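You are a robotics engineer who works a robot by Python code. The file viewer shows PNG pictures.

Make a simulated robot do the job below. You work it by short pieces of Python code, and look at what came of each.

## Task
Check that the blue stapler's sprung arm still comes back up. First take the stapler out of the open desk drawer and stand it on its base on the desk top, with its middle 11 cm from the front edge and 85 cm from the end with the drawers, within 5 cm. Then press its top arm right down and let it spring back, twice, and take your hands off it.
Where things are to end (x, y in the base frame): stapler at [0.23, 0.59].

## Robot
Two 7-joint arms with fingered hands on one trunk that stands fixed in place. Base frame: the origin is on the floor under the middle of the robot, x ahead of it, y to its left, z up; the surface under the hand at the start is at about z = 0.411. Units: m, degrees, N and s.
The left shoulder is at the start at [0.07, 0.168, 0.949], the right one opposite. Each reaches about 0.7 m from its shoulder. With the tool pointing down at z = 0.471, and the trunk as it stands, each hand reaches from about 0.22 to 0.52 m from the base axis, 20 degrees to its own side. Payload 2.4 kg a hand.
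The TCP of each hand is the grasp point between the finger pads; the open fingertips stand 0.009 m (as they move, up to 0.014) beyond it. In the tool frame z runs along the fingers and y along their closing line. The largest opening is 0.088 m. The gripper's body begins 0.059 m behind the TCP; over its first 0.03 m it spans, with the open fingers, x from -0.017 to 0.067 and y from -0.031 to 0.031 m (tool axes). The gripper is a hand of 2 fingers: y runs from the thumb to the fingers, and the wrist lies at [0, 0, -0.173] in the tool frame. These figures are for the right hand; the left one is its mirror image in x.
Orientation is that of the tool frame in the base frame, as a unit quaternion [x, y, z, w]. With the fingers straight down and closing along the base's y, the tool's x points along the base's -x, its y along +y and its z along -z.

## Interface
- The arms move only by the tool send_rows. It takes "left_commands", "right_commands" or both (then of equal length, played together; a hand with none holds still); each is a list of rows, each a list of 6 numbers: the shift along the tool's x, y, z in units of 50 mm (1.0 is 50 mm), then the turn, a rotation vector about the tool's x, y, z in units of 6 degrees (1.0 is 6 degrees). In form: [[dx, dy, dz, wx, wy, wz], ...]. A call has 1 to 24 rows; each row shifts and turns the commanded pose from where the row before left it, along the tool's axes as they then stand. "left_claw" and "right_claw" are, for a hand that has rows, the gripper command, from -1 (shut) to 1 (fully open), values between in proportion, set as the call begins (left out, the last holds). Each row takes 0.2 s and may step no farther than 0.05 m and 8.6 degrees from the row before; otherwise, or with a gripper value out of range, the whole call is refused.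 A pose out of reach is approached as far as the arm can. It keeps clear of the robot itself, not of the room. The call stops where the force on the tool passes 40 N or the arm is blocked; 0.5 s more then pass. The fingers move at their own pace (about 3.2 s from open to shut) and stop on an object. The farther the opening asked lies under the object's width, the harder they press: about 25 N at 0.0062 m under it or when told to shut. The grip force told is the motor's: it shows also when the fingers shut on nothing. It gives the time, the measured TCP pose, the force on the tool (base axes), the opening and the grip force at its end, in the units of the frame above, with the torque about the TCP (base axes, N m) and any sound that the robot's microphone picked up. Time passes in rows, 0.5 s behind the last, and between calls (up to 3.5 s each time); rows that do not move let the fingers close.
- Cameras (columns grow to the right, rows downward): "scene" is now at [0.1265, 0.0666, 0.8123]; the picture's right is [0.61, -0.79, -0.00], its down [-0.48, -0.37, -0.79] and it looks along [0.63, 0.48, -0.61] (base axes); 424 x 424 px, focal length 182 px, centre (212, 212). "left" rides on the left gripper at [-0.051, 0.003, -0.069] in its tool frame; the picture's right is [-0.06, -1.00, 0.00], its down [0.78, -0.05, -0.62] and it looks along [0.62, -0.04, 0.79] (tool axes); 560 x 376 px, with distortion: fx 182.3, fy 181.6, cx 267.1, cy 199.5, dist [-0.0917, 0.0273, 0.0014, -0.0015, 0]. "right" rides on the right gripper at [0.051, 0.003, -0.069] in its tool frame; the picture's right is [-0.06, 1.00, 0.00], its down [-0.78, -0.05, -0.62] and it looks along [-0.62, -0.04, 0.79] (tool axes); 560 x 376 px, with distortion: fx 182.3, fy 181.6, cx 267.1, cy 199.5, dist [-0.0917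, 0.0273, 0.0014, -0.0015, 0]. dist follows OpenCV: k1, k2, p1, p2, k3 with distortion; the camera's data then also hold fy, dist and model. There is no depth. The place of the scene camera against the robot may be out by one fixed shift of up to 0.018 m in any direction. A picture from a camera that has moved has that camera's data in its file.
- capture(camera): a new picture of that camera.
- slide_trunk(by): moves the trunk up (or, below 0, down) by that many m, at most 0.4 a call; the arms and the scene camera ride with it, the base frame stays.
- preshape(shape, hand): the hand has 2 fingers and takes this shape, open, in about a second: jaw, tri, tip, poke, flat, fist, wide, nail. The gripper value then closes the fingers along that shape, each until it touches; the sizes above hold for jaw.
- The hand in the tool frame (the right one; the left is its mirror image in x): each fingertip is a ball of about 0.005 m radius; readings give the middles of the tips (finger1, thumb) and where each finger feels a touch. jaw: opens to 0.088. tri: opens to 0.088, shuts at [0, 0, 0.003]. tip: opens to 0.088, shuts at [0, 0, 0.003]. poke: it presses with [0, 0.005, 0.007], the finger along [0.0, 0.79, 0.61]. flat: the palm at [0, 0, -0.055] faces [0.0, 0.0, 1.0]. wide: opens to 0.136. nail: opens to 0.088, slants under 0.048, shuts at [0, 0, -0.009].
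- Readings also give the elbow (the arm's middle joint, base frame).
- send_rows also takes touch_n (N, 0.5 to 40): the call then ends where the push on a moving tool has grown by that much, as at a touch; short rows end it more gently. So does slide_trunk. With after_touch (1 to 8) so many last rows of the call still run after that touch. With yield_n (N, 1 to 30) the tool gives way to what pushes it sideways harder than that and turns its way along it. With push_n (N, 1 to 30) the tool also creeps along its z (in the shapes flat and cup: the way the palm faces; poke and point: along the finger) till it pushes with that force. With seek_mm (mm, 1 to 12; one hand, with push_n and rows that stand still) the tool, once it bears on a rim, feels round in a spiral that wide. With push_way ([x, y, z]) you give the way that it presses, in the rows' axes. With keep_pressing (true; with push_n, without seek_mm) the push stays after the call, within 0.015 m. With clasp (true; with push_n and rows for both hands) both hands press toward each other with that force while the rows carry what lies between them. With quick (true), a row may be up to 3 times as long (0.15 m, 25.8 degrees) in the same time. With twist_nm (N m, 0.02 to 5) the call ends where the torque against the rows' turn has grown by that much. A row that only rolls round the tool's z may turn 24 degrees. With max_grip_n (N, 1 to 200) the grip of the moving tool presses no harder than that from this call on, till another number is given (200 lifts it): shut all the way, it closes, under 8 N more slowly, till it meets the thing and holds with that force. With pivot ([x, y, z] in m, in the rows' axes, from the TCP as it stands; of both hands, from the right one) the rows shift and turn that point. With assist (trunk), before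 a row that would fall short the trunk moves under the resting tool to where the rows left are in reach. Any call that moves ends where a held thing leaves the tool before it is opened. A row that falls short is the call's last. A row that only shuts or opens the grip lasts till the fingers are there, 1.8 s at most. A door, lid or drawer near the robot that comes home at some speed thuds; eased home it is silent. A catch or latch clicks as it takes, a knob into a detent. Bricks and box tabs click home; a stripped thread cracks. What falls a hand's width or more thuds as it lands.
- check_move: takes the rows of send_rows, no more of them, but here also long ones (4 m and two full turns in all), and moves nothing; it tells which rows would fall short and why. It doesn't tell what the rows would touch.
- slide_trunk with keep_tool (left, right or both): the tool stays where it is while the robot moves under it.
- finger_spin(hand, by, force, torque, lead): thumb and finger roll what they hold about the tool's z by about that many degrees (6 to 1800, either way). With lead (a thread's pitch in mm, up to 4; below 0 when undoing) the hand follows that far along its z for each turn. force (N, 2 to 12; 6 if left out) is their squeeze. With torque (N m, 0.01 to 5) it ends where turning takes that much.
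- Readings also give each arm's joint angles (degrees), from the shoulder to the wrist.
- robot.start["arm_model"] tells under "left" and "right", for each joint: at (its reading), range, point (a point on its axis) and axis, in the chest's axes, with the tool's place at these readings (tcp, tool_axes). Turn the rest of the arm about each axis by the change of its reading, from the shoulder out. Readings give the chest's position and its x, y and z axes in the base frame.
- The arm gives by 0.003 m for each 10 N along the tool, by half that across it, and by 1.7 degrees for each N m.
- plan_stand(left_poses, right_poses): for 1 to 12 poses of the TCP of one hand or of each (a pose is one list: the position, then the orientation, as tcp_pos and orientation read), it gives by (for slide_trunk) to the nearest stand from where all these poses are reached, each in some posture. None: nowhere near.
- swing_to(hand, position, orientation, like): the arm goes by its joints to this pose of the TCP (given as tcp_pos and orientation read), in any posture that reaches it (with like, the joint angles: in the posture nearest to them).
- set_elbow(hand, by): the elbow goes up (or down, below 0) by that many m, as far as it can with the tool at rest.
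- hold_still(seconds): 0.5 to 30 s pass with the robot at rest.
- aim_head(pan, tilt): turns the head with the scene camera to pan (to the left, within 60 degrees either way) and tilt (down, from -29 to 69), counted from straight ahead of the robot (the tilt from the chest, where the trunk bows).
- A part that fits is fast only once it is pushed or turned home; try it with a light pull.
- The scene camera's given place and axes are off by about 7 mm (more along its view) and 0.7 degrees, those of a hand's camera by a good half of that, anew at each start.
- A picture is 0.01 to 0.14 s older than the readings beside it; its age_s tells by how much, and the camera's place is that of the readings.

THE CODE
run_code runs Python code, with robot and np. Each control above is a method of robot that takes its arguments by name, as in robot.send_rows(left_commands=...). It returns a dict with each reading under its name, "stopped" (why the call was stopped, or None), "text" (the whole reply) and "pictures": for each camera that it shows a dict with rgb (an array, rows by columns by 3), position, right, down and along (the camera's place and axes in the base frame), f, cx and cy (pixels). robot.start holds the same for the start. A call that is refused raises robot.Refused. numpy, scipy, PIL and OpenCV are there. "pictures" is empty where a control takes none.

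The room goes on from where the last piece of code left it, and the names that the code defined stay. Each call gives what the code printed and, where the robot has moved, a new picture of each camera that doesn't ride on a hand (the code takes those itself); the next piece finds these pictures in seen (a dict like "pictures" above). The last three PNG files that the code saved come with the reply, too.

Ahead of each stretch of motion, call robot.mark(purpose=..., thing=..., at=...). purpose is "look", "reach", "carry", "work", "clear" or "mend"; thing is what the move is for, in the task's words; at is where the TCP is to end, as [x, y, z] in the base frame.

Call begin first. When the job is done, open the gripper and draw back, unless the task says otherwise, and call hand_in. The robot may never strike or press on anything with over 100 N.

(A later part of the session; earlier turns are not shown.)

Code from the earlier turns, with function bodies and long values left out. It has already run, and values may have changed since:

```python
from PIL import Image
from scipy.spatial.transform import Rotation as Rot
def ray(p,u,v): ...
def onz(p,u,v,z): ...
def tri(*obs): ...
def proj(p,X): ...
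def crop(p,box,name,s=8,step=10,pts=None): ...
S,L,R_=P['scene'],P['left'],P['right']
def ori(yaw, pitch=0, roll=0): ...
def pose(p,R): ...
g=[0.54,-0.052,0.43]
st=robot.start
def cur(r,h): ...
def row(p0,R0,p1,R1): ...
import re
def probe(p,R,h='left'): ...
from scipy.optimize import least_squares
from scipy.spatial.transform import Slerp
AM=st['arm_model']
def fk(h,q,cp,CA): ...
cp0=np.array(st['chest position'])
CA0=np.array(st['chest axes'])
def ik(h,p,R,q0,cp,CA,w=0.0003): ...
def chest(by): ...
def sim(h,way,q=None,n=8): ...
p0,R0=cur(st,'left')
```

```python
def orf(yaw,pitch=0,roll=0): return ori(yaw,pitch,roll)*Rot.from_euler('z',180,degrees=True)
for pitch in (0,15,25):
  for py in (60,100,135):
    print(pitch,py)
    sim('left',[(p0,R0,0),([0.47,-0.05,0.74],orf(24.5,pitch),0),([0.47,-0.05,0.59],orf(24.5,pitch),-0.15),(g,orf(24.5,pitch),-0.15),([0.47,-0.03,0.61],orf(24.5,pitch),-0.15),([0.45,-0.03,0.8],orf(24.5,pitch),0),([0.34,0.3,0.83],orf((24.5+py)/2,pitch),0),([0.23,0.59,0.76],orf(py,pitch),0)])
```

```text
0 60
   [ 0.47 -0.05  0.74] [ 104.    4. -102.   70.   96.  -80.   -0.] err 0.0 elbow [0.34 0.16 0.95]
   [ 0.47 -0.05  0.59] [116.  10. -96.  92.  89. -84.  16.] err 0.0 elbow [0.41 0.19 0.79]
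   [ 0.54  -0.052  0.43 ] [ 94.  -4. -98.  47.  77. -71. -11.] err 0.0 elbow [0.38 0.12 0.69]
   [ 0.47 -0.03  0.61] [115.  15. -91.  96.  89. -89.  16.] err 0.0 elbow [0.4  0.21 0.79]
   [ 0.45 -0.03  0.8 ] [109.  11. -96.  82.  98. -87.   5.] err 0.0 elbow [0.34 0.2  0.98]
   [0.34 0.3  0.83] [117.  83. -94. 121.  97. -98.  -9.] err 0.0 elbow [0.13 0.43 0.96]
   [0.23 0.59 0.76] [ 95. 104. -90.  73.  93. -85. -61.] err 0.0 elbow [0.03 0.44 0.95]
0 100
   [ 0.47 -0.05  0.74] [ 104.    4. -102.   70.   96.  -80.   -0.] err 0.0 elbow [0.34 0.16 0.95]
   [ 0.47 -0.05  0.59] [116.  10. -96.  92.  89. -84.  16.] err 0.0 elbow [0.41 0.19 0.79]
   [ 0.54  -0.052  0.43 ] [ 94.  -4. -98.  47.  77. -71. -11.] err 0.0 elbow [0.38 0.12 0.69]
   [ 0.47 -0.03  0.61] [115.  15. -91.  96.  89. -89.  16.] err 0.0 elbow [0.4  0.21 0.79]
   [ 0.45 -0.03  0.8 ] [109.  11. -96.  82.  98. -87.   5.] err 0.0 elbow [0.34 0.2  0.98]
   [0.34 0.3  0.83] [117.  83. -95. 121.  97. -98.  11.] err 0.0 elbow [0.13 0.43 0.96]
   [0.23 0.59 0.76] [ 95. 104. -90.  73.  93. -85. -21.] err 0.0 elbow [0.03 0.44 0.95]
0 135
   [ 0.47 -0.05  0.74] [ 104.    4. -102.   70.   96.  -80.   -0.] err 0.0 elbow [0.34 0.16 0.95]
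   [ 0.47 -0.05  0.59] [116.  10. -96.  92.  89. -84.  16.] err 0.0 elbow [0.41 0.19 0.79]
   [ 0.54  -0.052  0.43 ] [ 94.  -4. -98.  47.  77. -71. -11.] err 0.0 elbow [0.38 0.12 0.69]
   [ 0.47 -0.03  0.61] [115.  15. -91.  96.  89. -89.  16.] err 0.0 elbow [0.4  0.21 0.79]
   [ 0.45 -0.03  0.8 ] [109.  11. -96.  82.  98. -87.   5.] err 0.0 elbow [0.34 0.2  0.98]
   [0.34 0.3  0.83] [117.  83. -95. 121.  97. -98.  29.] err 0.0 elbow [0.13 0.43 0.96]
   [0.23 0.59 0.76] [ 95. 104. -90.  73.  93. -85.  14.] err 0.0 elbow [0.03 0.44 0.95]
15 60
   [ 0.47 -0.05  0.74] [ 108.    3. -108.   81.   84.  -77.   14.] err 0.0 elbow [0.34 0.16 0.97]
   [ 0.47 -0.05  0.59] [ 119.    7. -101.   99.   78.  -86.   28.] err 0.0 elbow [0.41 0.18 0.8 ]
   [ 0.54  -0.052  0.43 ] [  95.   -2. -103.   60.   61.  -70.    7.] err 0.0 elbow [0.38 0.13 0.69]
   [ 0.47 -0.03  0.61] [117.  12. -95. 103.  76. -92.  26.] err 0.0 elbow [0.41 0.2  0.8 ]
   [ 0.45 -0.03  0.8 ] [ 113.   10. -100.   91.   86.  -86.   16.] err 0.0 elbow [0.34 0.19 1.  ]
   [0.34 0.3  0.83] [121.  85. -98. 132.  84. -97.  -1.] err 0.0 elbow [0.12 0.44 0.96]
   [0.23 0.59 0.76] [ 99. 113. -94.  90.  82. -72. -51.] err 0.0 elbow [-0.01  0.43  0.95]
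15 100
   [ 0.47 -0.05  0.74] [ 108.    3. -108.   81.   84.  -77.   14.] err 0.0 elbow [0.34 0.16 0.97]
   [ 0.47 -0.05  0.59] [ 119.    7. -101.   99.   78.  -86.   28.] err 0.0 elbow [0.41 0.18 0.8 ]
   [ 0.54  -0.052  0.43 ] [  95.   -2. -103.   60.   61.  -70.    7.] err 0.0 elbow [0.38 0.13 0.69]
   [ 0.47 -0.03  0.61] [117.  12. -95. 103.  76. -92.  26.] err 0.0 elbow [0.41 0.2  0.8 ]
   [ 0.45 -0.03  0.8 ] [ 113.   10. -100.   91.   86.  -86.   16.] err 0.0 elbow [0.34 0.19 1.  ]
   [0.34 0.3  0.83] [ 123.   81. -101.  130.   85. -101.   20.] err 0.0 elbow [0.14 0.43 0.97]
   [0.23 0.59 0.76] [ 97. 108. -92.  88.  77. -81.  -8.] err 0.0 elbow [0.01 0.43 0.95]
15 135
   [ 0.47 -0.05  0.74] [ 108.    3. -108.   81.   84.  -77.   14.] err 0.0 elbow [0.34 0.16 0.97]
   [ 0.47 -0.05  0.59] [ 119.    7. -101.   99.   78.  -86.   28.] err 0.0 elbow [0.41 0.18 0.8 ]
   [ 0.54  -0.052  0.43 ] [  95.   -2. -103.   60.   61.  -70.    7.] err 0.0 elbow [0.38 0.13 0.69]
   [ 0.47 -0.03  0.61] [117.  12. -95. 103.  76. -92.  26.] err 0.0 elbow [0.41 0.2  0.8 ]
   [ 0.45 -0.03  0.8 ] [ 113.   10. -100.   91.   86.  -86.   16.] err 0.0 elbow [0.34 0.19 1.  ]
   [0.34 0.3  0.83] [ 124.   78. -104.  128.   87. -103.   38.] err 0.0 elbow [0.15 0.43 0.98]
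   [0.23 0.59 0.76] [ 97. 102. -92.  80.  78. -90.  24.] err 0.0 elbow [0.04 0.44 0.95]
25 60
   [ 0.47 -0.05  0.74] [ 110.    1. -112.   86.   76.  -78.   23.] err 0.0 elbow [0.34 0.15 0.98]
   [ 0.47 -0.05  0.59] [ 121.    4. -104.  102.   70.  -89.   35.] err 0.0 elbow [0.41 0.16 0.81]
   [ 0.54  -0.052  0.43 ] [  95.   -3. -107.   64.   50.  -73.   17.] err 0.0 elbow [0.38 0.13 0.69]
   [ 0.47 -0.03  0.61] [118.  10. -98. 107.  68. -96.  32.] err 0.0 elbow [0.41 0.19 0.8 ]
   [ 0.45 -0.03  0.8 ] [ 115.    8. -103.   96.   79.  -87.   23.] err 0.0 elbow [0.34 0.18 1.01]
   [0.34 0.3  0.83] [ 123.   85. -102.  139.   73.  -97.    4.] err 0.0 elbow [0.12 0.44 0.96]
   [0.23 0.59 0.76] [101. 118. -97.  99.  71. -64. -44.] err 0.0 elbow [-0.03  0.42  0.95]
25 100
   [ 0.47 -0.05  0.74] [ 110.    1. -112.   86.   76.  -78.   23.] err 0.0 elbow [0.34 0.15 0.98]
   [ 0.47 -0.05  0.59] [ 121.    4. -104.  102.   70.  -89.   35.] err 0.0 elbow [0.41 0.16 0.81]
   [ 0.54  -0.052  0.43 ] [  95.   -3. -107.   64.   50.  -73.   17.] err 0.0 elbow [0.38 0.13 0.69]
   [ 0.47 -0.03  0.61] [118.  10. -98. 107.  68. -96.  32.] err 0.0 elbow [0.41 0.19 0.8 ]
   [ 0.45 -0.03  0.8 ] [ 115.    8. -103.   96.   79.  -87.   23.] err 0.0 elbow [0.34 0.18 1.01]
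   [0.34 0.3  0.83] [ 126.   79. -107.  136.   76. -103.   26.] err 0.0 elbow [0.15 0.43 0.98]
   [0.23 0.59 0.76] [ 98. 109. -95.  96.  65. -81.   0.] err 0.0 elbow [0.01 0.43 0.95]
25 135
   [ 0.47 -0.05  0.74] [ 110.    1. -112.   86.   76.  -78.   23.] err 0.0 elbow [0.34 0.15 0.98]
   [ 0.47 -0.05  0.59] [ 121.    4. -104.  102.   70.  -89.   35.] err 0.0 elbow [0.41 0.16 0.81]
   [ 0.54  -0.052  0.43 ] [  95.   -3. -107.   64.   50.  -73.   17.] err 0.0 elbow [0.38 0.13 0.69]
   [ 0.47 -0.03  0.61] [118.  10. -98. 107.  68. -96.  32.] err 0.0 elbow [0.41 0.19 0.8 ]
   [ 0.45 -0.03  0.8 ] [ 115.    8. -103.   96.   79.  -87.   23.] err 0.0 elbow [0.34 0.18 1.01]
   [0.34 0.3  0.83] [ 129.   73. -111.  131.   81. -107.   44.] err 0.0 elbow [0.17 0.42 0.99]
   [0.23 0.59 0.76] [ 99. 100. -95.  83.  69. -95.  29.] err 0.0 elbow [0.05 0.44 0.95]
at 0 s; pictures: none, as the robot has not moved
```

```python
for uv in [(0,206),(60,171),(128,138),(170,165),(255,220),(195,160)]:
    print(uv,onz(R_,*uv,0).round(2))
def path(p0,R0,ways,n,ease=True):
    """smooth path through way points [(p,R),...] in n rows"""
    from scipy.interpolate import CubicSpline,PchipInterpolator
    ps=np.array([p0]+[w[0] for w in ways],float);Rs=Rot.concatenate([R0]+[w[1] for w in ways])
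    d=[max(np.linalg.norm(ps[i+1]-ps[i])/0.05,(Rs[i].inv()*Rs[i+1]).magnitude()*180/np.pi/8.6,1e-6) for i in range(len(ways))]
    s=np.r_[0,np.cumsum(d)];s/=s[-1]
    f=PchipInterpolator(s,ps);sl=Slerp(s,Rs)
    v=np.ones(n)
    if ease and n>=6: v[0]=v[-1]=0.4;v[1]=v[-2]=0.8
    u=np.clip(np.r_[0,np.cumsum(v)]/v.sum(),0,1)
    return [row(f(a),sl(a),f(b),sl(b)) for a,b in zip(u[:-1],u[1:])]
pl,Rl=cur(st,'left');pr,Rr=cur(st,'right')
LA=path(pl,Rl,[([0.49,-0.065,0.72],orf(24.5))],24)
RA=path(pr,Rr,[([0.30,-0.37,0.95],ori(-20))],14)+[[0]*6]*10
print(np.abs(LA).max(0))
print(robot.check_move(left_commands=LA,right_commands=RA)['text'])
```

```text
(0, 206) [ 1.1  -2.31  0.  ]
(60, 171) [ 0.81 -1.56  0.  ]
(128, 138) [ 0.62 -0.92  0.  ]
(170, 165) [ 0.82 -0.72  0.  ]
(255, 220) [ 1.38 -0.19  0.  ]
(195, 160) [ 0.8  -0.53  0.  ]
[3.96753236e-01 3.70761690e-01 2.34338856e-01 1.40820083e-03
 9.05785211e-04 1.15699302e+00]
right hand would fall short: row 12, 13, 14 (row 12: joint 1, 6 at its end (1 is at the shoulder); short by 0.019 m and 1.0 degrees; another posture of the arm reaches the last pose; with assist the robot looks for a place from which the rows are in reach)
left fingertips at the last pose, as now bent (base frame): [[0.51, -0.11, 0.716], [0.469, -0.02, 0.716]]
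right fingertips at the last pose, as now bent (base frame): [[0.316, -0.325, 0.947], [0.282, -0.417, 0.948]]
at 0 s; pictures: scene
```

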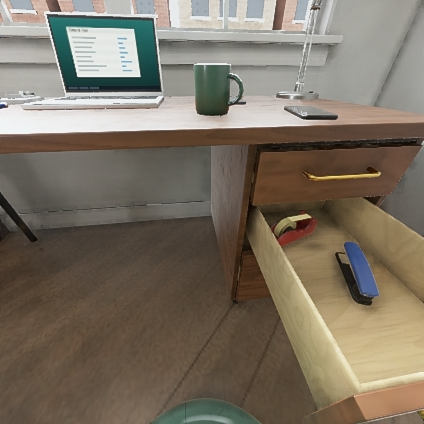

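```python
RA=path(pr,Rr,[([0.40,-0.35,0.87],ori(0))],14)+[[0]*6]*10
print(robot.check_move(left_commands=LA,right_commands=RA)['text'])
```

```text
every row is in reach
left fingertips at the last pose, as now bent (base frame): [[0.51, -0.11, 0.716], [0.469, -0.02, 0.716]]
right fingertips at the last pose, as now bent (base frame): [[0.399, -0.302, 0.867], [0.399, -0.4, 0.868]]
at 0 s; pictures: scene
```

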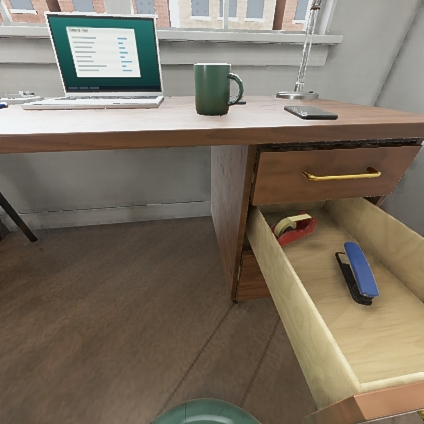

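```python
robot.mark(purpose='reach',thing='blue stapler',at=[0.54,-0.052,0.43])
r=robot.send_rows(left_commands=LA,right_commands=RA)
print(r['text'])
def snap(c,name=None,s=2):
    p=robot.capture(camera=c)['pictures'][c]
    im=Image.fromarray(p['rgb']); im.resize((im.width*s,im.height*s),Image.LANCZOS).save(name or c+'.png'); return p
L1=snap('left');R1=snap('right')
```

```text
t: 5.8
left_tcp_pos: [0.4886, -0.0668, 0.7197]
left_orientation: [0.977, 0.211, 0.001, -0.003]
left_wrist_force: [-0.4, 1.2, -0.2]
left_moment: [0.01, 0.0, 0.0]
left_finger_gap: 0.0881
left_grip_force: 0.0
left_shape: jaw
left_fingertips: [[0.0001, 0.0494, 0.0031], [0.0, -0.0497, 0.0033]]
left_joint angles: [103.0, -2.2, -106.5, 58.8, 99.6, -76.7, -5.8]
left_elbow: [0.3372, 0.131, 0.9499]
right_tcp_pos: [0.4003, -0.3504, 0.8703]
right_orientation: [0.0, 1.0, -0.001, -0.001]
right_wrist_force: [-0.6, -0.3, 0.3]
right_moment: [0.02, 0.01, 0.04]
right_finger_gap: 0.0881
right_grip_force: 0.1
right_shape: jaw
right_fingertips: [[0.0006, 0.0492, 0.0037], [-0.0003, -0.0493, 0.0028]]
right_joint angles: [122.7, 74.2, -95.4, 97.3, 97.5, -104.0, -66.2]
right_elbow: [0.1637, -0.4192, 0.9808]
left joints allow a turn about the tool's z of: [160.0, -180.0]
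right joints allow a turn about the tool's z of: [240.0, -100.0]
trunk travel left (down, up): [-0.182, 0.668]
chest position: [0.0554, -0.0019, 0.9514]
chest axes: [[0.9788, 0.0003, -0.2047], [0.0, 1.0, 0.0017], [0.2047, -0.0017, 0.9788]]
head pan, tilt: [37.5, 37.2]
at 6 s; pictures: scene, left.png, right.png
```

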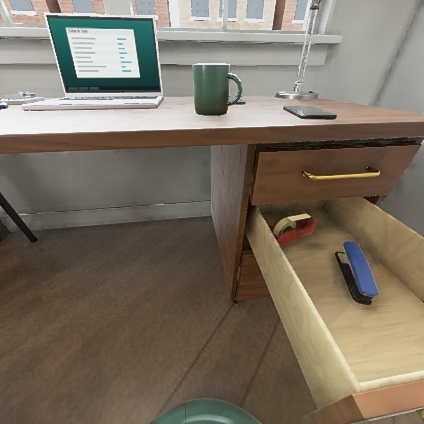

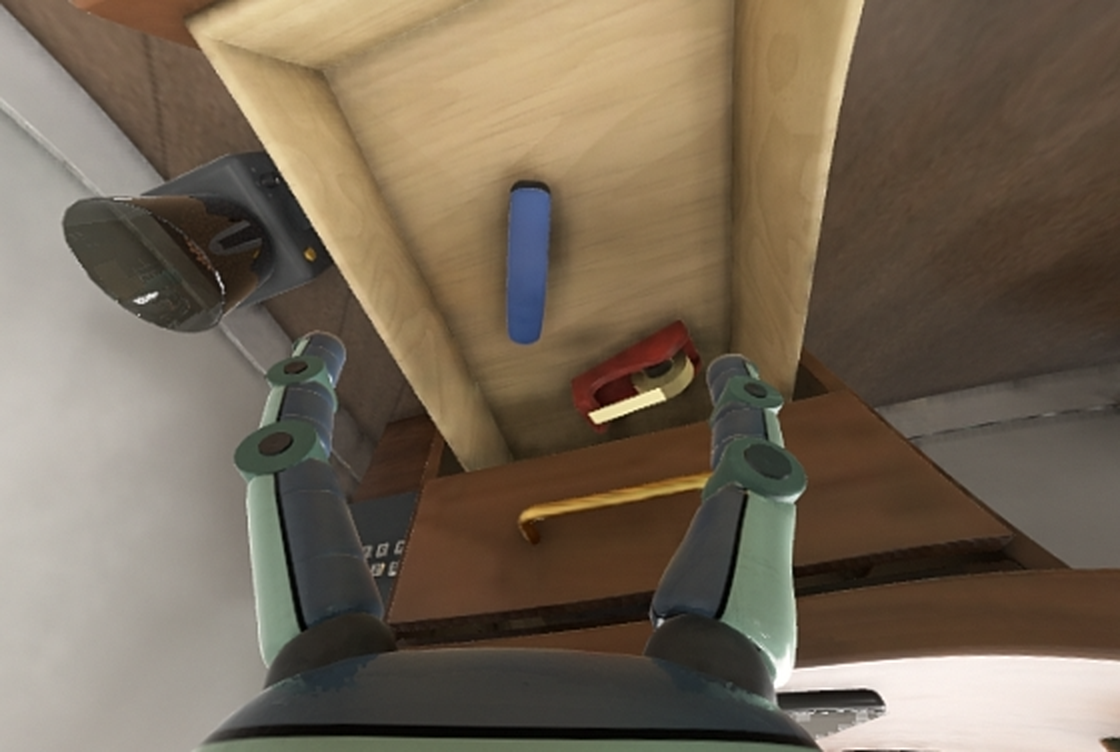

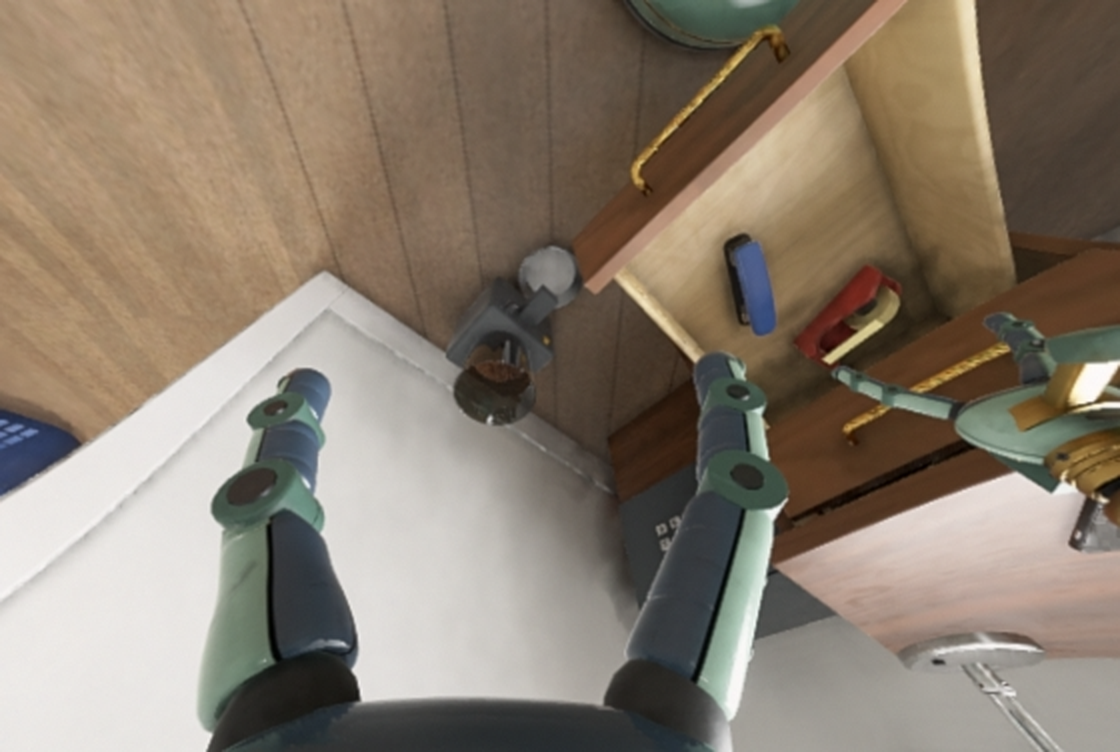

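```python
r=robot.slide_trunk(by=-0.15)
print(r['text'])
L2=snap('left');R2=snap('right');S2=snap('scene')
```

```text
t: 8.2
left_tcp_pos: [0.4905, -0.0659, 0.5692]
left_orientation: [0.977, 0.212, 0.001, 0.0]
left_wrist_force: [0.2, 0.2, -0.3]
left_moment: [0.0, -0.03, 0.0]
left_finger_gap: 0.0881
left_grip_force: 0.1
left_shape: jaw
left_fingertips: [[0.0001, 0.0494, 0.0031], [0.0, -0.0497, 0.0033]]
left_joint angles: [89.8, 1.8, -71.0, 73.5, 64.5, -100.3, 0.4]
left_elbow: [0.363, 0.147, 0.7137]
right_tcp_pos: [0.3995, -0.3505, 0.7211]
right_orientation: [-0.001, 1.0, 0.001, -0.003]
right_wrist_force: [0.6, -0.3, 0.2]
right_moment: [-0.01, -0.02, 0.01]
right_finger_gap: 0.0881
right_grip_force: 0.0
right_shape: jaw
right_fingertips: [[0.0006, 0.0492, 0.0037], [-0.0003, -0.0493, 0.0028]]
right_joint angles: [89.6, 78.0, -44.5, 106.3, 93.1, -115.3, -62.7]
right_elbow: [0.1833, -0.4267, 0.7921]
trunk travel left (down, up): [-0.032, 0.818]
chest position: [0.0918, -0.0031, 0.8034]
chest axes: [[0.9362, 0.0006, -0.3514], [0.0, 1.0, 0.0017], [0.3514, -0.0016, 0.9362]]
head pan, tilt: [37.5, 37.2]
at 8 s; pictures: scene, left.png, right.png, scene.png
```

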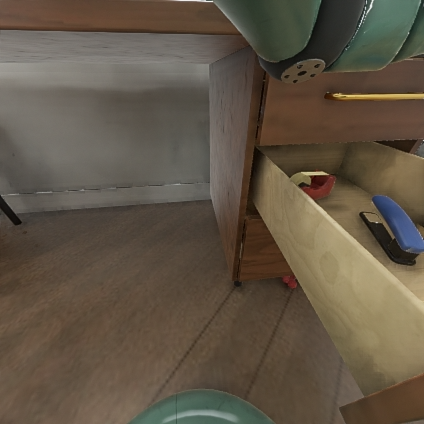

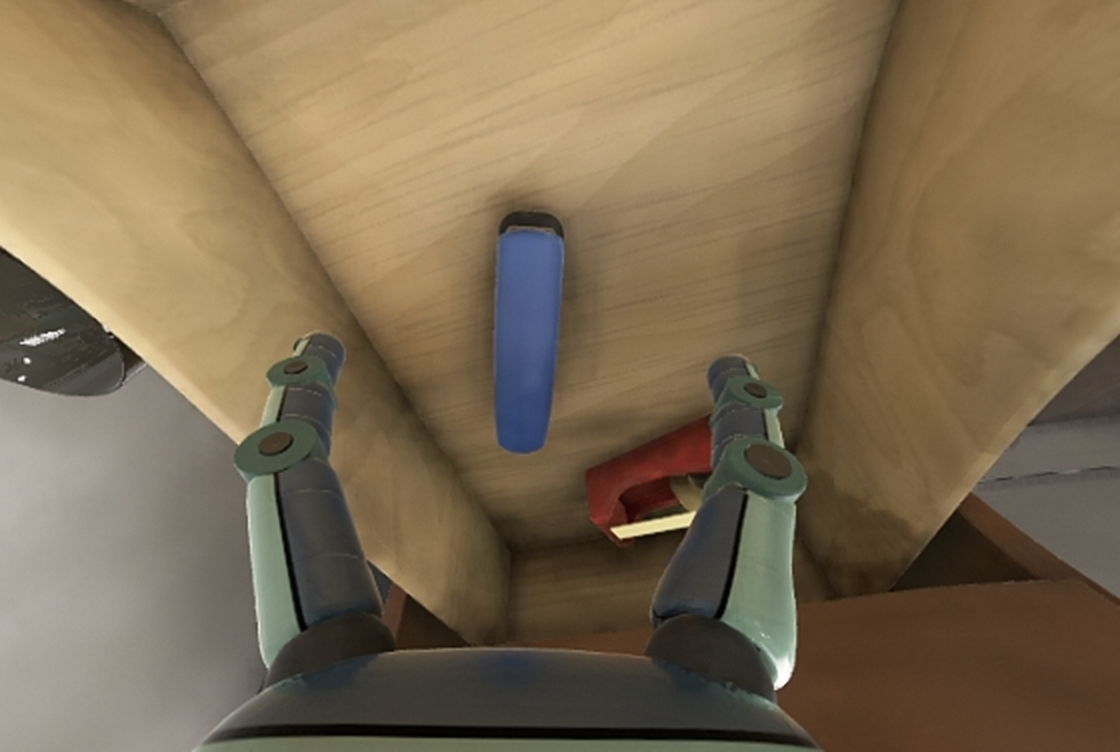

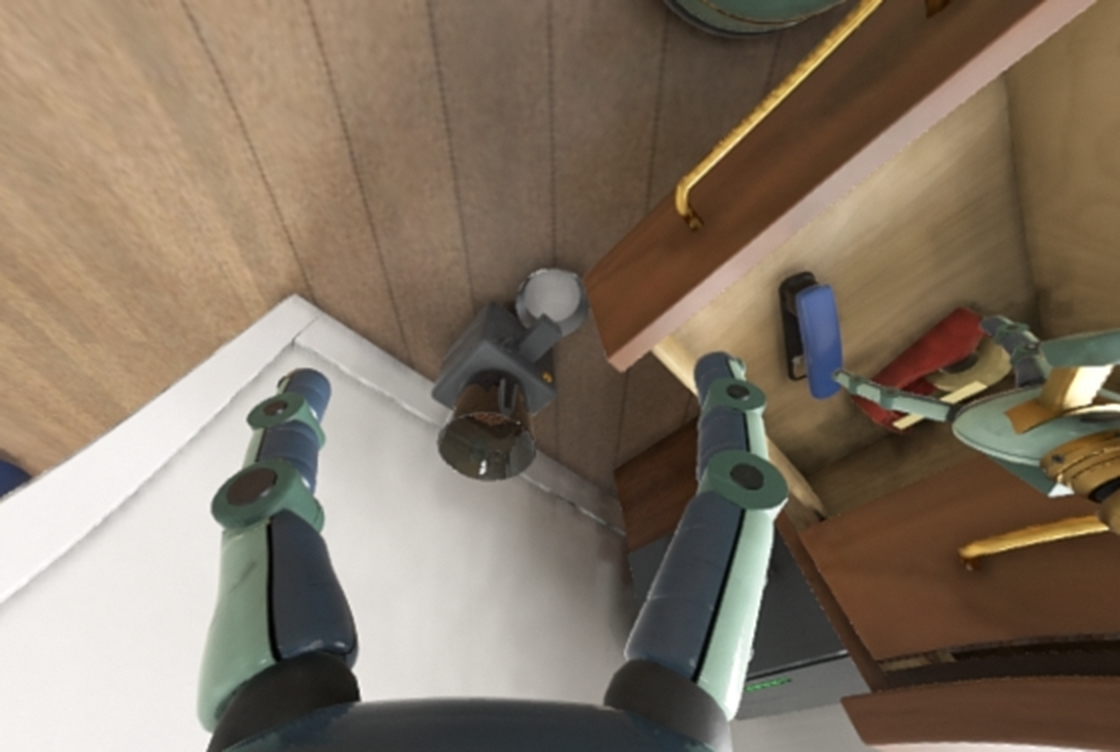

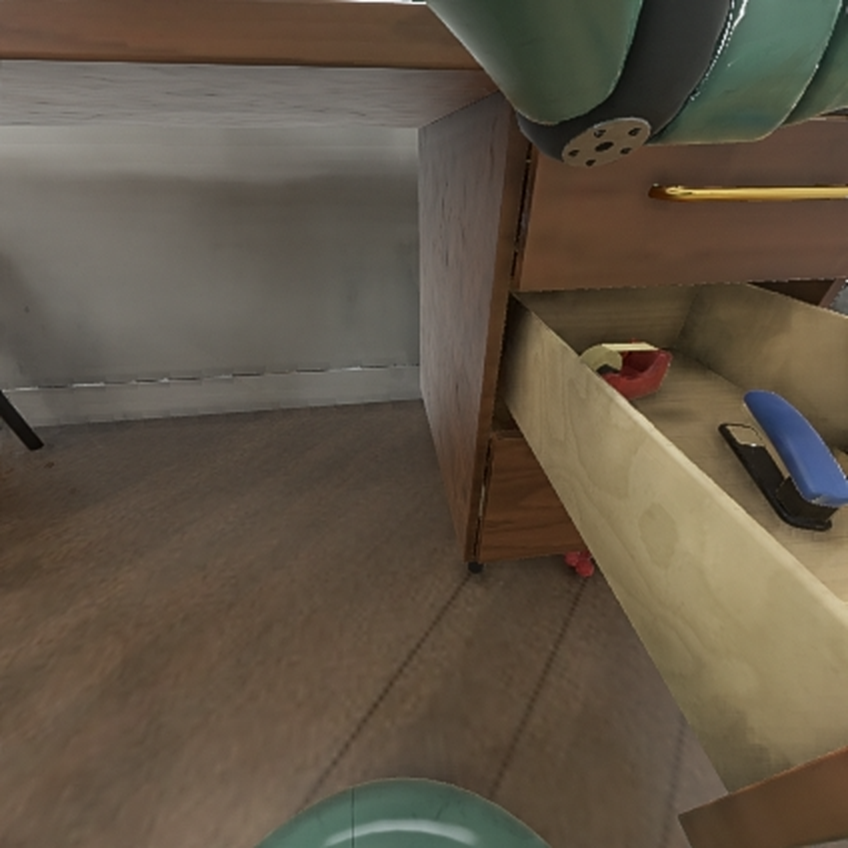

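```python
crop(S2,(345,185,424,275),'a.png',s=10)
crop(R2,(370,125,445,210),'b.png',s=10)
crop(L2,(215,95,315,240),'c.png',s=7)
```

```text
at 8 s; pictures: a.png, b.png, c.png
```

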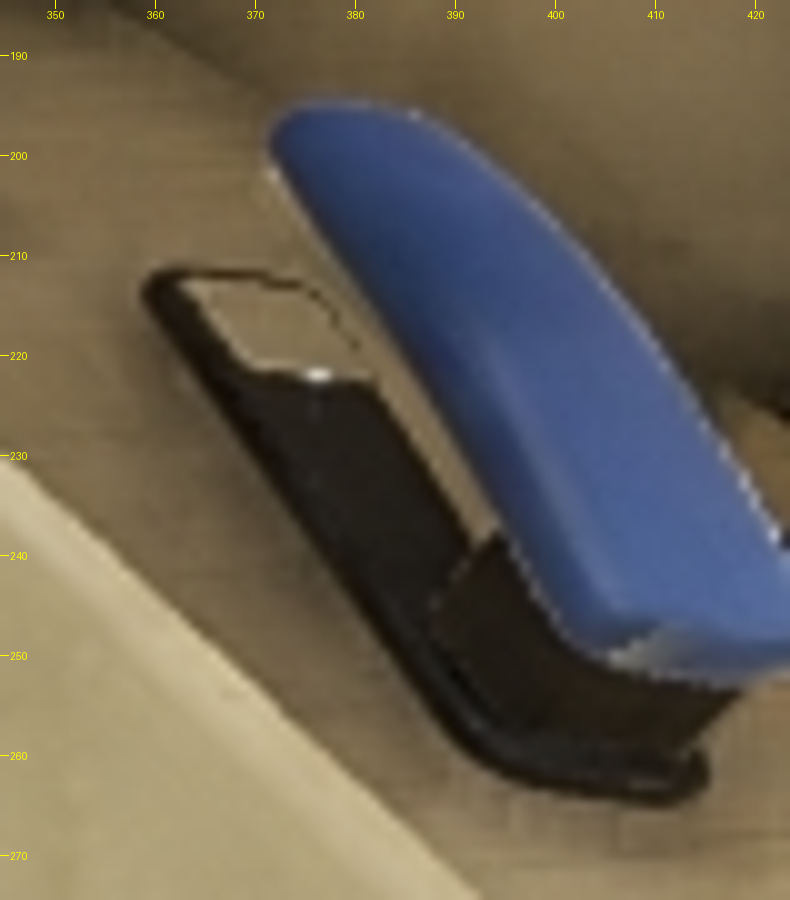

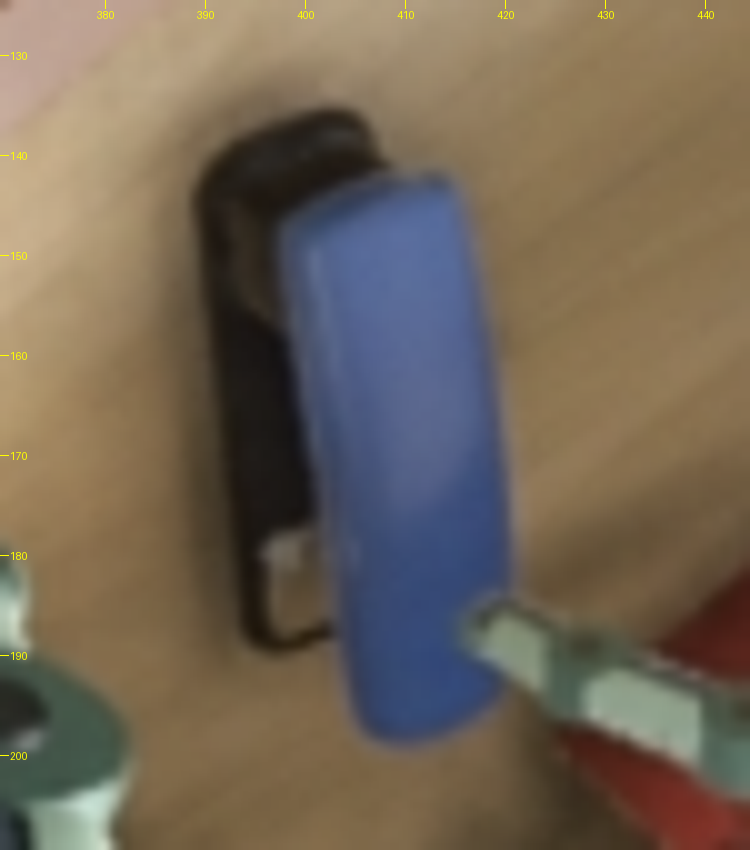

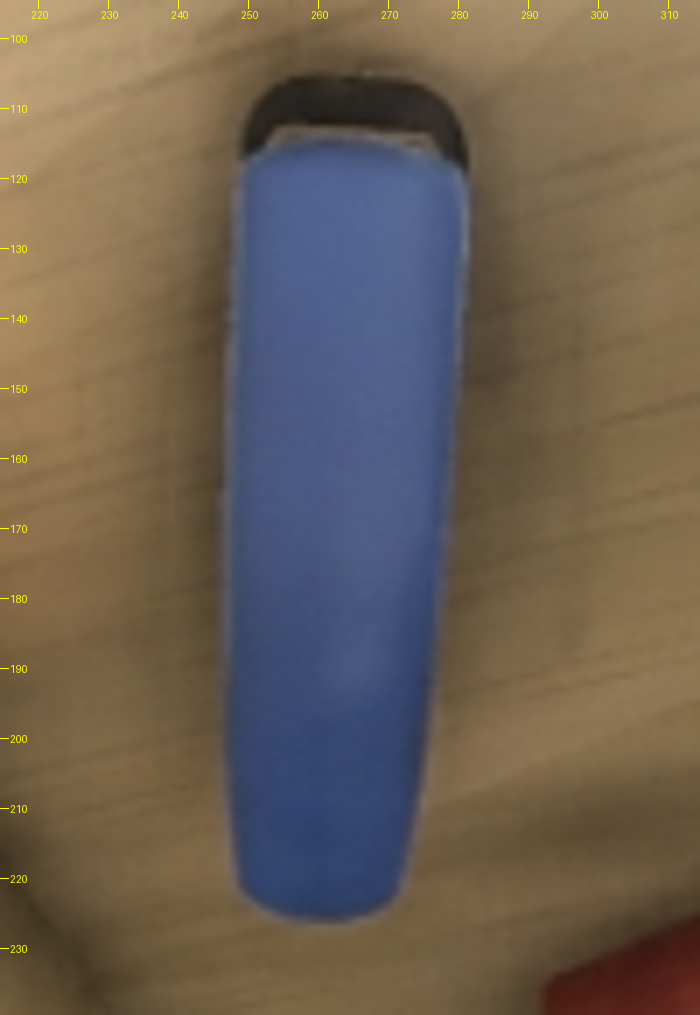

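```python
u=np.array([np.cos(np.radians(24.5)),np.sin(np.radians(24.5)),0]);w=np.array([-u[1],u[0],0]);O=np.array([0.55,-0.045,0])
def loc(X): X=np.array(X)-O; return np.array([X@u,X@w,X[2]]).round(4)
def T(n,*o): x,e=tri(*o);print(n,x,loc(x),e)
T('blue rear mid',(L2,265,115),(R2,406.5,143.3),(S2,416,251.5))
T('blue rear mid LR',(L2,265,115),(R2,406.5,143.3))
T('blue front',(L2,260.5,226),(R2,413,198),(S2,377,196))
T('blue front LR',(L2,260.5,226),(R2,413,198))
T('base rear',(L2,265.5,105.5),(R2,397,137),(S2,405,264.3))
T('base rear LR',(L2,265.5,105.5),(R2,397,137))
T('base front right',(R2,397,189),(S2,375,213))
T('anvil rear right',(R2,396,178),(S2,381,222.5))
T('floor corner',(L2,79,5),(L1,162,35))
for z in (0.405,0.411):
  print('base',[loc(onz(L2,*uv,z+0.003)) for uv in[(249,116),(281,117),(265.5,105.5)]])
  print('baseR',[loc(onz(R2,*uv,z)) for uv in[(389,145),(393.5,186)]])
  print('baseS',[loc(onz(S2,*uv,z)) for uv in[(358.5,214),(389,258)]])
for z in (0.445,0.455):
  print('blue',[loc(onz(L2,*uv,z)) for uv in[(248,125),(281.5,125),(246,170),(278.5,170),(246.5,205),(275,205),(260.5,226)]])
def onw(p,uu,v,wv):
    o,d=ray(p,uu,v);t=(wv-(o-O)@w)/(d@w);return o+d*t
```

```text
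blue rear mid [ 0.4865 -0.0727  0.4426] [-0.0693  0.0011  0.4426] [0.0008, 0.0037, 0.0043]
blue rear mid LR [ 0.4868 -0.0727  0.4472] [-0.069   0.001   0.4472] [0.001, 0.001]
blue front [ 0.6184 -0.0117  0.4577] [0.0761 0.0019 0.4577] [0.0017, 0.0041, 0.0049]
blue front LR [ 0.6211 -0.0089  0.4575] [0.0797 0.0034 0.4575] [0.0019, 0.0019]
base rear [ 0.4841 -0.0743  0.4119] [-0.0721  0.0007  0.4119] [0.0012, 0.0032, 0.0032]
base rear LR [ 0.4846 -0.074   0.4148] [-0.0715  0.0007  0.4148] [0.0016, 0.0016]
base front right [ 0.6214 -0.0273  0.4154] [ 0.0723 -0.0135  0.4154] [0.0037, 0.0037]
anvil rear right [ 0.5898 -0.0399  0.4134] [ 0.0383 -0.0119  0.4134] [0.0025, 0.0025]
floor corner [ 0.4872 -0.2568  0.411 ] [-0.145  -0.1667  0.411 ] [0.0004, 0.0004]
base [array([-0.0585, -0.0171,  0.408 ]), array([-0.0598,  0.0211,  0.408 ]), array([-0.0715,  0.0019,  0.408 ])]
baseR [array([-0.0526, -0.0141,  0.405 ]), array([ 0.0731, -0.0146,  0.405 ])]
baseS [array([0.0693, 0.0161, 0.405 ]), array([-0.0601,  0.0137,  0.405 ])]
base [array([-0.06  , -0.0166,  0.414 ]), array([-0.0612,  0.0206,  0.414 ]), array([-0.0726,  0.0018,  0.414 ])]
baseR [array([-0.0566, -0.0169,  0.411 ]), array([ 0.0672, -0.0174,  0.411 ])]
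baseS [array([0.0601, 0.0219, 0.411 ]), array([-0.0663,  0.0196,  0.411 ])]
blue [array([-0.0583, -0.0152,  0.445 ]), array([-0.0605,  0.0192,  0.445 ]), array([-0.0052, -0.0174,  0.445 ]), array([-0.0076,  0.0213,  0.445 ]), array([ 0.0496, -0.0171,  0.445 ]), array([0.0472, 0.022 , 0.445 ]), array([0.0902, 0.0038, 0.445 ])]
blue [array([-0.0612, -0.0143,  0.455 ]), array([-0.0632,  0.0182,  0.455 ]), array([-0.0108, -0.0165,  0.455 ]), array([-0.0131,  0.0202,  0.455 ]), array([ 0.0412, -0.0162,  0.455 ]), array([0.0388, 0.0209, 0.455 ]), array([0.0796, 0.0036, 0.455 ])]
at 8 s; pictures: none, as the robot has not moved
```

```python
# shift the scene camera so that it agrees with the hand cameras at the stapler
def shifted(p,d): q=dict(p);q['position']=np.array(p['position'])+d;return q
S2c=shifted(S2,np.array([0.002,0.003,0.005]))
print('base bottom',[loc(onw(S2c,*uv,0.0205)) for uv in[(358.5,214),(375,238),(389,258)]])
print('block',[loc(onw(S2c,*uv,0.017)) for uv in[(387,247),(394.5,238),(395,257),(403,250)]])
print('blue lower',[loc(onw(S2c,*uv,0.020)) for uv in[(372,203),(383,218),(390,229),(395,238),(402,248.5)]])
print('blue top',[loc(onw(S2c,*uv,-0.008)) for uv in[(386,195.5),(400,207),(410,220),(422,238)]])
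print('R blue lower',[loc(onw(R2,*uv,-0.016)) for uv in[(397,148),(399,161),(401,173),(403,187),(404.5,196)]])
print('R blue top',[loc(onw(R2,*uv,0.012)) for uv in[(415.5,144),(418.5,158),(420.5,172),(420.5,183),(419.5,194)]])
pl,Rl=cur(r,'left')
for pitch in(0,5,10,15,20):
  for z in (0.424,0.44):
    G=O+u*-0.012+w*0.002+[0,0,z]
    print(pitch,z,robot.check_move(left_commands=path(pl,Rl,[(G+[0,0,0.06],orf(24.5,pitch)),(G,orf(24.5,pitch))],10))['text'])
```

```text
base bottom [array([0.0684, 0.0205, 0.4126]), array([-0.0115,  0.0205,  0.4138]), array([-0.0622,  0.0205,  0.415 ])]
block [array([-0.0411,  0.017 ,  0.421 ]), array([-0.0408,  0.017 ,  0.4437]), array([-0.0655,  0.017 ,  0.4226]), array([-0.0673,  0.017 ,  0.4424])]
blue lower [array([0.0508, 0.02  , 0.4552]), array([0.0027, 0.02  , 0.4531]), array([-0.0254,  0.02  ,  0.4502]), array([-0.0449,  0.02  ,  0.4471]), array([-0.0673,  0.02  ,  0.4453])]
blue top [array([ 0.0689, -0.008 ,  0.4663]), array([ 0.0216, -0.008 ,  0.4698]), array([-0.013 , -0.008 ,  0.4661]), array([-0.0512, -0.008 ,  0.4596])]
R blue lower [array([-0.0625, -0.016 ,  0.4419]), array([-0.0311, -0.016 ,  0.4452]), array([-0.0005, -0.016 ,  0.4494]), array([ 0.0387, -0.016 ,  0.4538]), array([ 0.0648, -0.016 ,  0.4581])]
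R blue top [array([-0.0649,  0.012 ,  0.4568]), array([-0.0358,  0.012 ,  0.4653]), array([-0.0033,  0.012 ,  0.4715]), array([0.0275, 0.012 , 0.4717]), array([0.0638, 0.012 , 0.4687])]
0 0.424 every row is in reach
left fingertips at the last pose, as now bent (base frame): [[0.558, -0.092, 0.421], [0.516, -0.002, 0.421]]
0 0.44 every row is in reach
left fingertips at the last pose, as now bent (base frame): [[0.558, -0.092, 0.437], [0.517, -0.002, 0.437]]
5 0.424 every row is in reach
left fingertips at the last pose, as now bent (base frame): [[0.558, -0.092, 0.421], [0.517, -0.002, 0.421]]
5 0.44 every row is in reach
left fingertips at the last pose, as now bent (base frame): [[0.558, -0.092, 0.437], [0.517, -0.002, 0.437]]
10 0.424 every row is in reach
left fingertips at the last pose, as now bent (base frame): [[0.558, -0.092, 0.421], [0.517, -0.002, 0.421]]
10 0.44 every row is in reach
left fingertips at the last pose, as now bent (base frame): [[0.558, -0.092, 0.437], [0.517, -0.002, 0.437]]
15 0.424 every row is in reach
left fingertips at the last pose, as now bent (base frame): [[0.558, -0.092, 0.421], [0.517, -0.002, 0.421]]
15 0.44 every row is in reach
left fingertips at the last pose, as now bent (base frame): [[0.558, -0.092, 0.437], [0.517, -0.002, 0.437]]
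20 0.424 every row is in reach
left fingertips at the last pose, as now bent (base frame): [[0.559, -0.092, 0.421], [0.518, -0.001, 0.421]]
20 0.44 every row is in reach
left fingertips at the last pose, as now bent (base frame): [[0.559, -0.092, 0.437], [0.517, -0.002, 0.437]]
at 8 s; pictures: scene
```

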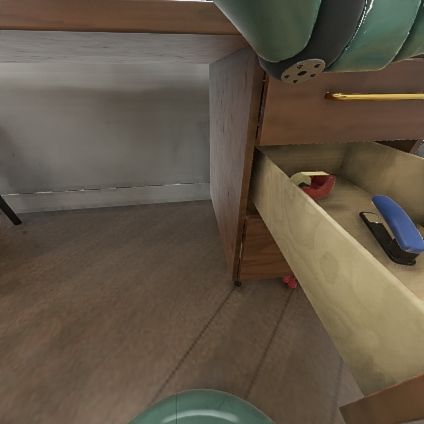

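```python
G=O+u*-0.007+w*0.002+[0,0,0.454]
robot.mark(purpose='reach',thing='blue stapler',at=[float(v) for v in G])
r=robot.send_rows(left_commands=path(pl,Rl,[(G+[0,0,0.04],orf(24.8)),(G,orf(24.8))],10),left_claw=0.45)
def show(r,h='left'):
    print('\n'.join(l for l in r['text'].split('\n') if not l.startswith(('right','chest axes','head'))));print('stopped',r['stopped'])
show(r);print(G)
L3=snap('left');R3=snap('right');S3=robot.capture(camera='scene')['pictures']['scene']
crop(S3,(324,140,424,275),'a.png',s=7)
crop(R3,(360,120,500,260),'b.png',s=7)
L3=snap('left')
```

```text
t: 11.1
left_tcp_pos: [0.5419, -0.0431, 0.4533]
left_orientation: [0.976, 0.217, 0.0, -0.001]
left_wrist_force: [-0.7, -0.2, 0.2]
left_moment: [-0.02, 0.02, 0.0]
left_finger_gap: 0.0611
left_grip_force: 0.1
left_shape: jaw
left_fingertips: [[-0.0003, 0.0372, 0.0025], [0.0, -0.0367, 0.0033]]
left_joint angles: [83.6, -6.9, -73.9, 38.0, 58.6, -80.3, -21.1]
left_elbow: [0.3489, 0.1061, 0.685]
left joints allow a turn about the tool's z of: [150.0, -200.0]
trunk travel left (down, up): [-0.032, 0.818]
chest position: [0.0919, -0.003, 0.8033]
stopped None
[ 0.54280088 -0.04608293  0.454     ]
at 11 s; pictures: scene, a.png, b.png, left.png
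```

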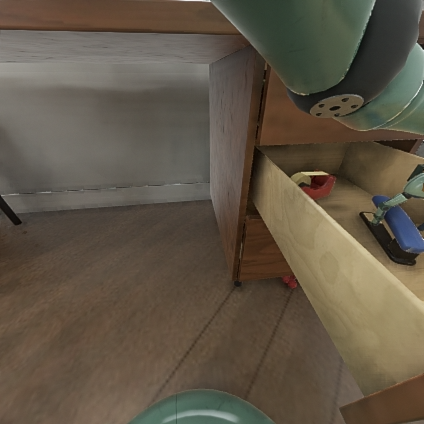

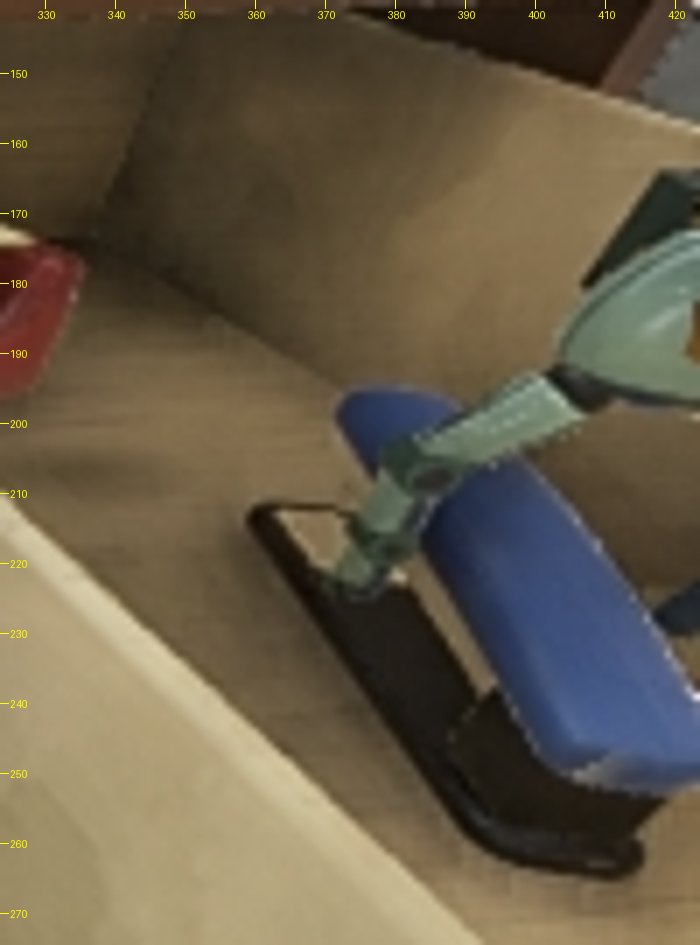

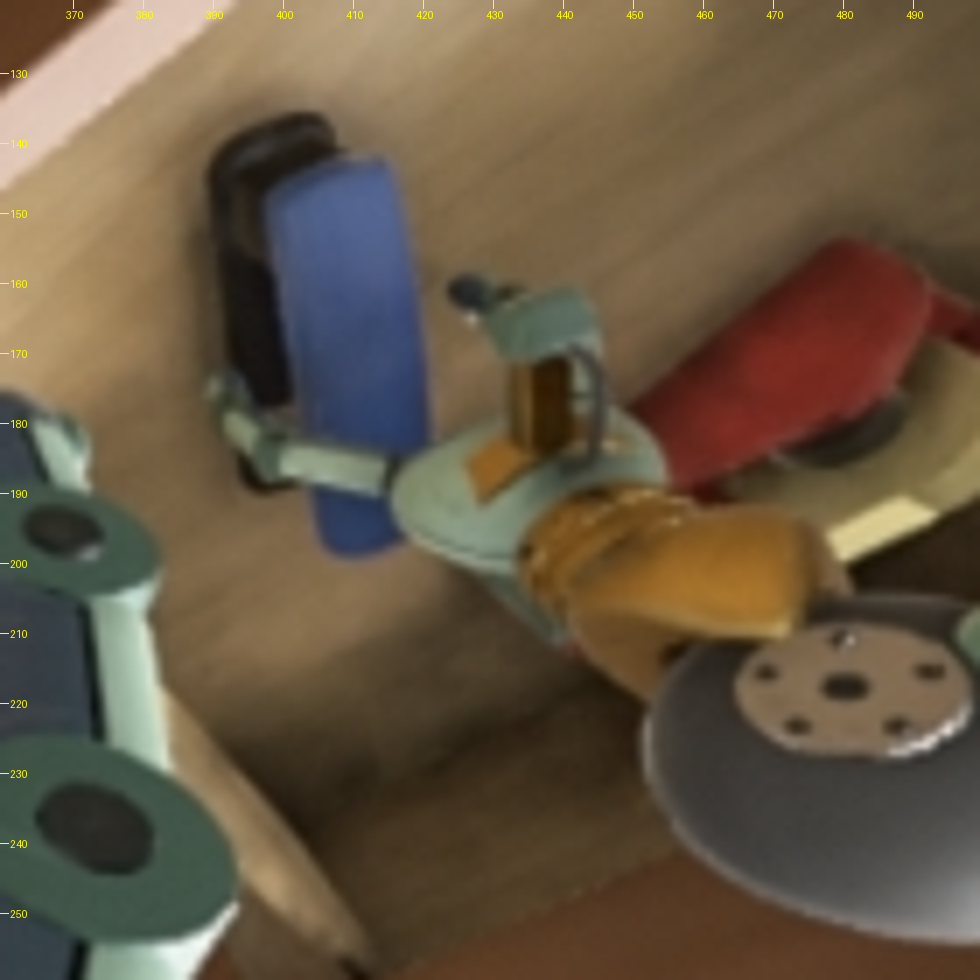

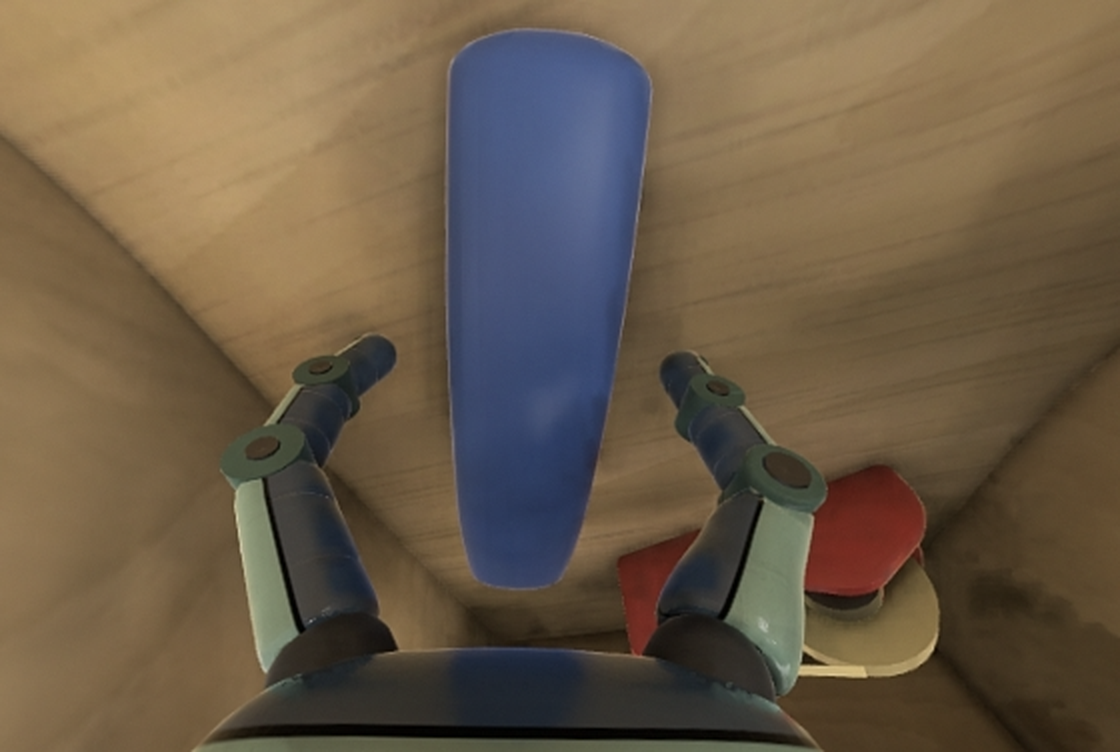

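```python
pl,Rl=cur(r,'left')
tips=pl+Rl.apply(r['left_fingertips']);print([loc(t) for t in tips])
print('scene',proj(S3,tips),proj(shifted(S3,np.array([0.002,0.003,0.005])),tips),'right',proj(R3,tips),'left',proj(L3,tips))
T('blue rear',(L2,265,115),(L3,272,14.5),(L1,265.5,94.3))
T('blue front',(L2,260.5,226),(L3,259,294.5),(L1,262,171.5))
for z in (0.45,0.455,0.46):
  print([loc(onz(L3,*uv,z)) for uv in[(222.5,100),(319,100),(223.5,170),(308.5,178),(227,240),(297,245)]])
S3c=shifted(S3,np.array([0.002,0.003,0.005]))
def W(a,b,z): return O+u*a+w*b+[0,0,z]
crop(S3,(355,190,424,255),'a.png',s=14,step=5,pts=proj(S3c,[tips[0],tips[1]]+[W(-0.007,0.022,z) for z in(0.44,0.445,0.45,0.455,0.46,0.465)]))
crop(R3,(380,140,440,200),'b.png',s=14,step=5,pts=proj(R3,[tips[0],tips[1]]+[W(-0.007,-0.014,z) for z in(0.44,0.445,0.45,0.455,0.46,0.465)]))
```

```text
[array([-0.0065, -0.0321,  0.4507]), array([-0.0069,  0.0418,  0.4501])]
scene [[417.52157785 222.83016582]
 [370.98874593 217.5733849 ]] [[417.97841205 226.16914251]
 [371.47099328 220.78585504]] right [[393.90126309 174.22927797]
 [428.50959482 160.42766577]] left [[192.96135235 188.05684318]
 [343.77896416 195.28377942]]
blue rear [ 0.4852 -0.0725  0.4478] [-0.0704  0.0018  0.4478] [0.0005, 0.0015, 0.0017]
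blue front [ 0.6091 -0.0141  0.4673] [0.0666 0.0036 0.4673] [0.0002, 0.0004, 0.0005]
[array([-0.0457, -0.0154,  0.45  ]), array([-0.0483,  0.019 ,  0.45  ]), array([-0.0169, -0.0169,  0.45  ]), array([-0.0155,  0.0219,  0.45  ]), array([ 0.0319, -0.0184,  0.45  ]), array([0.0338, 0.0252, 0.45  ])]
[array([-0.0465, -0.0144,  0.455 ]), array([-0.049 ,  0.0177,  0.455 ]), array([-0.0197, -0.0157,  0.455 ]), array([-0.0184,  0.0203,  0.455 ]), array([ 0.0256, -0.0172,  0.455 ]), array([0.0274, 0.0234, 0.455 ])]
[array([-0.0474, -0.0133,  0.46  ]), array([-0.0496,  0.0163,  0.46  ]), array([-0.0226, -0.0146,  0.46  ]), array([-0.0214,  0.0187,  0.46  ]), array([ 0.0194, -0.0159,  0.46  ]), array([0.021 , 0.0216, 0.46  ])]
at 11 s; pictures: a.png, b.png
```

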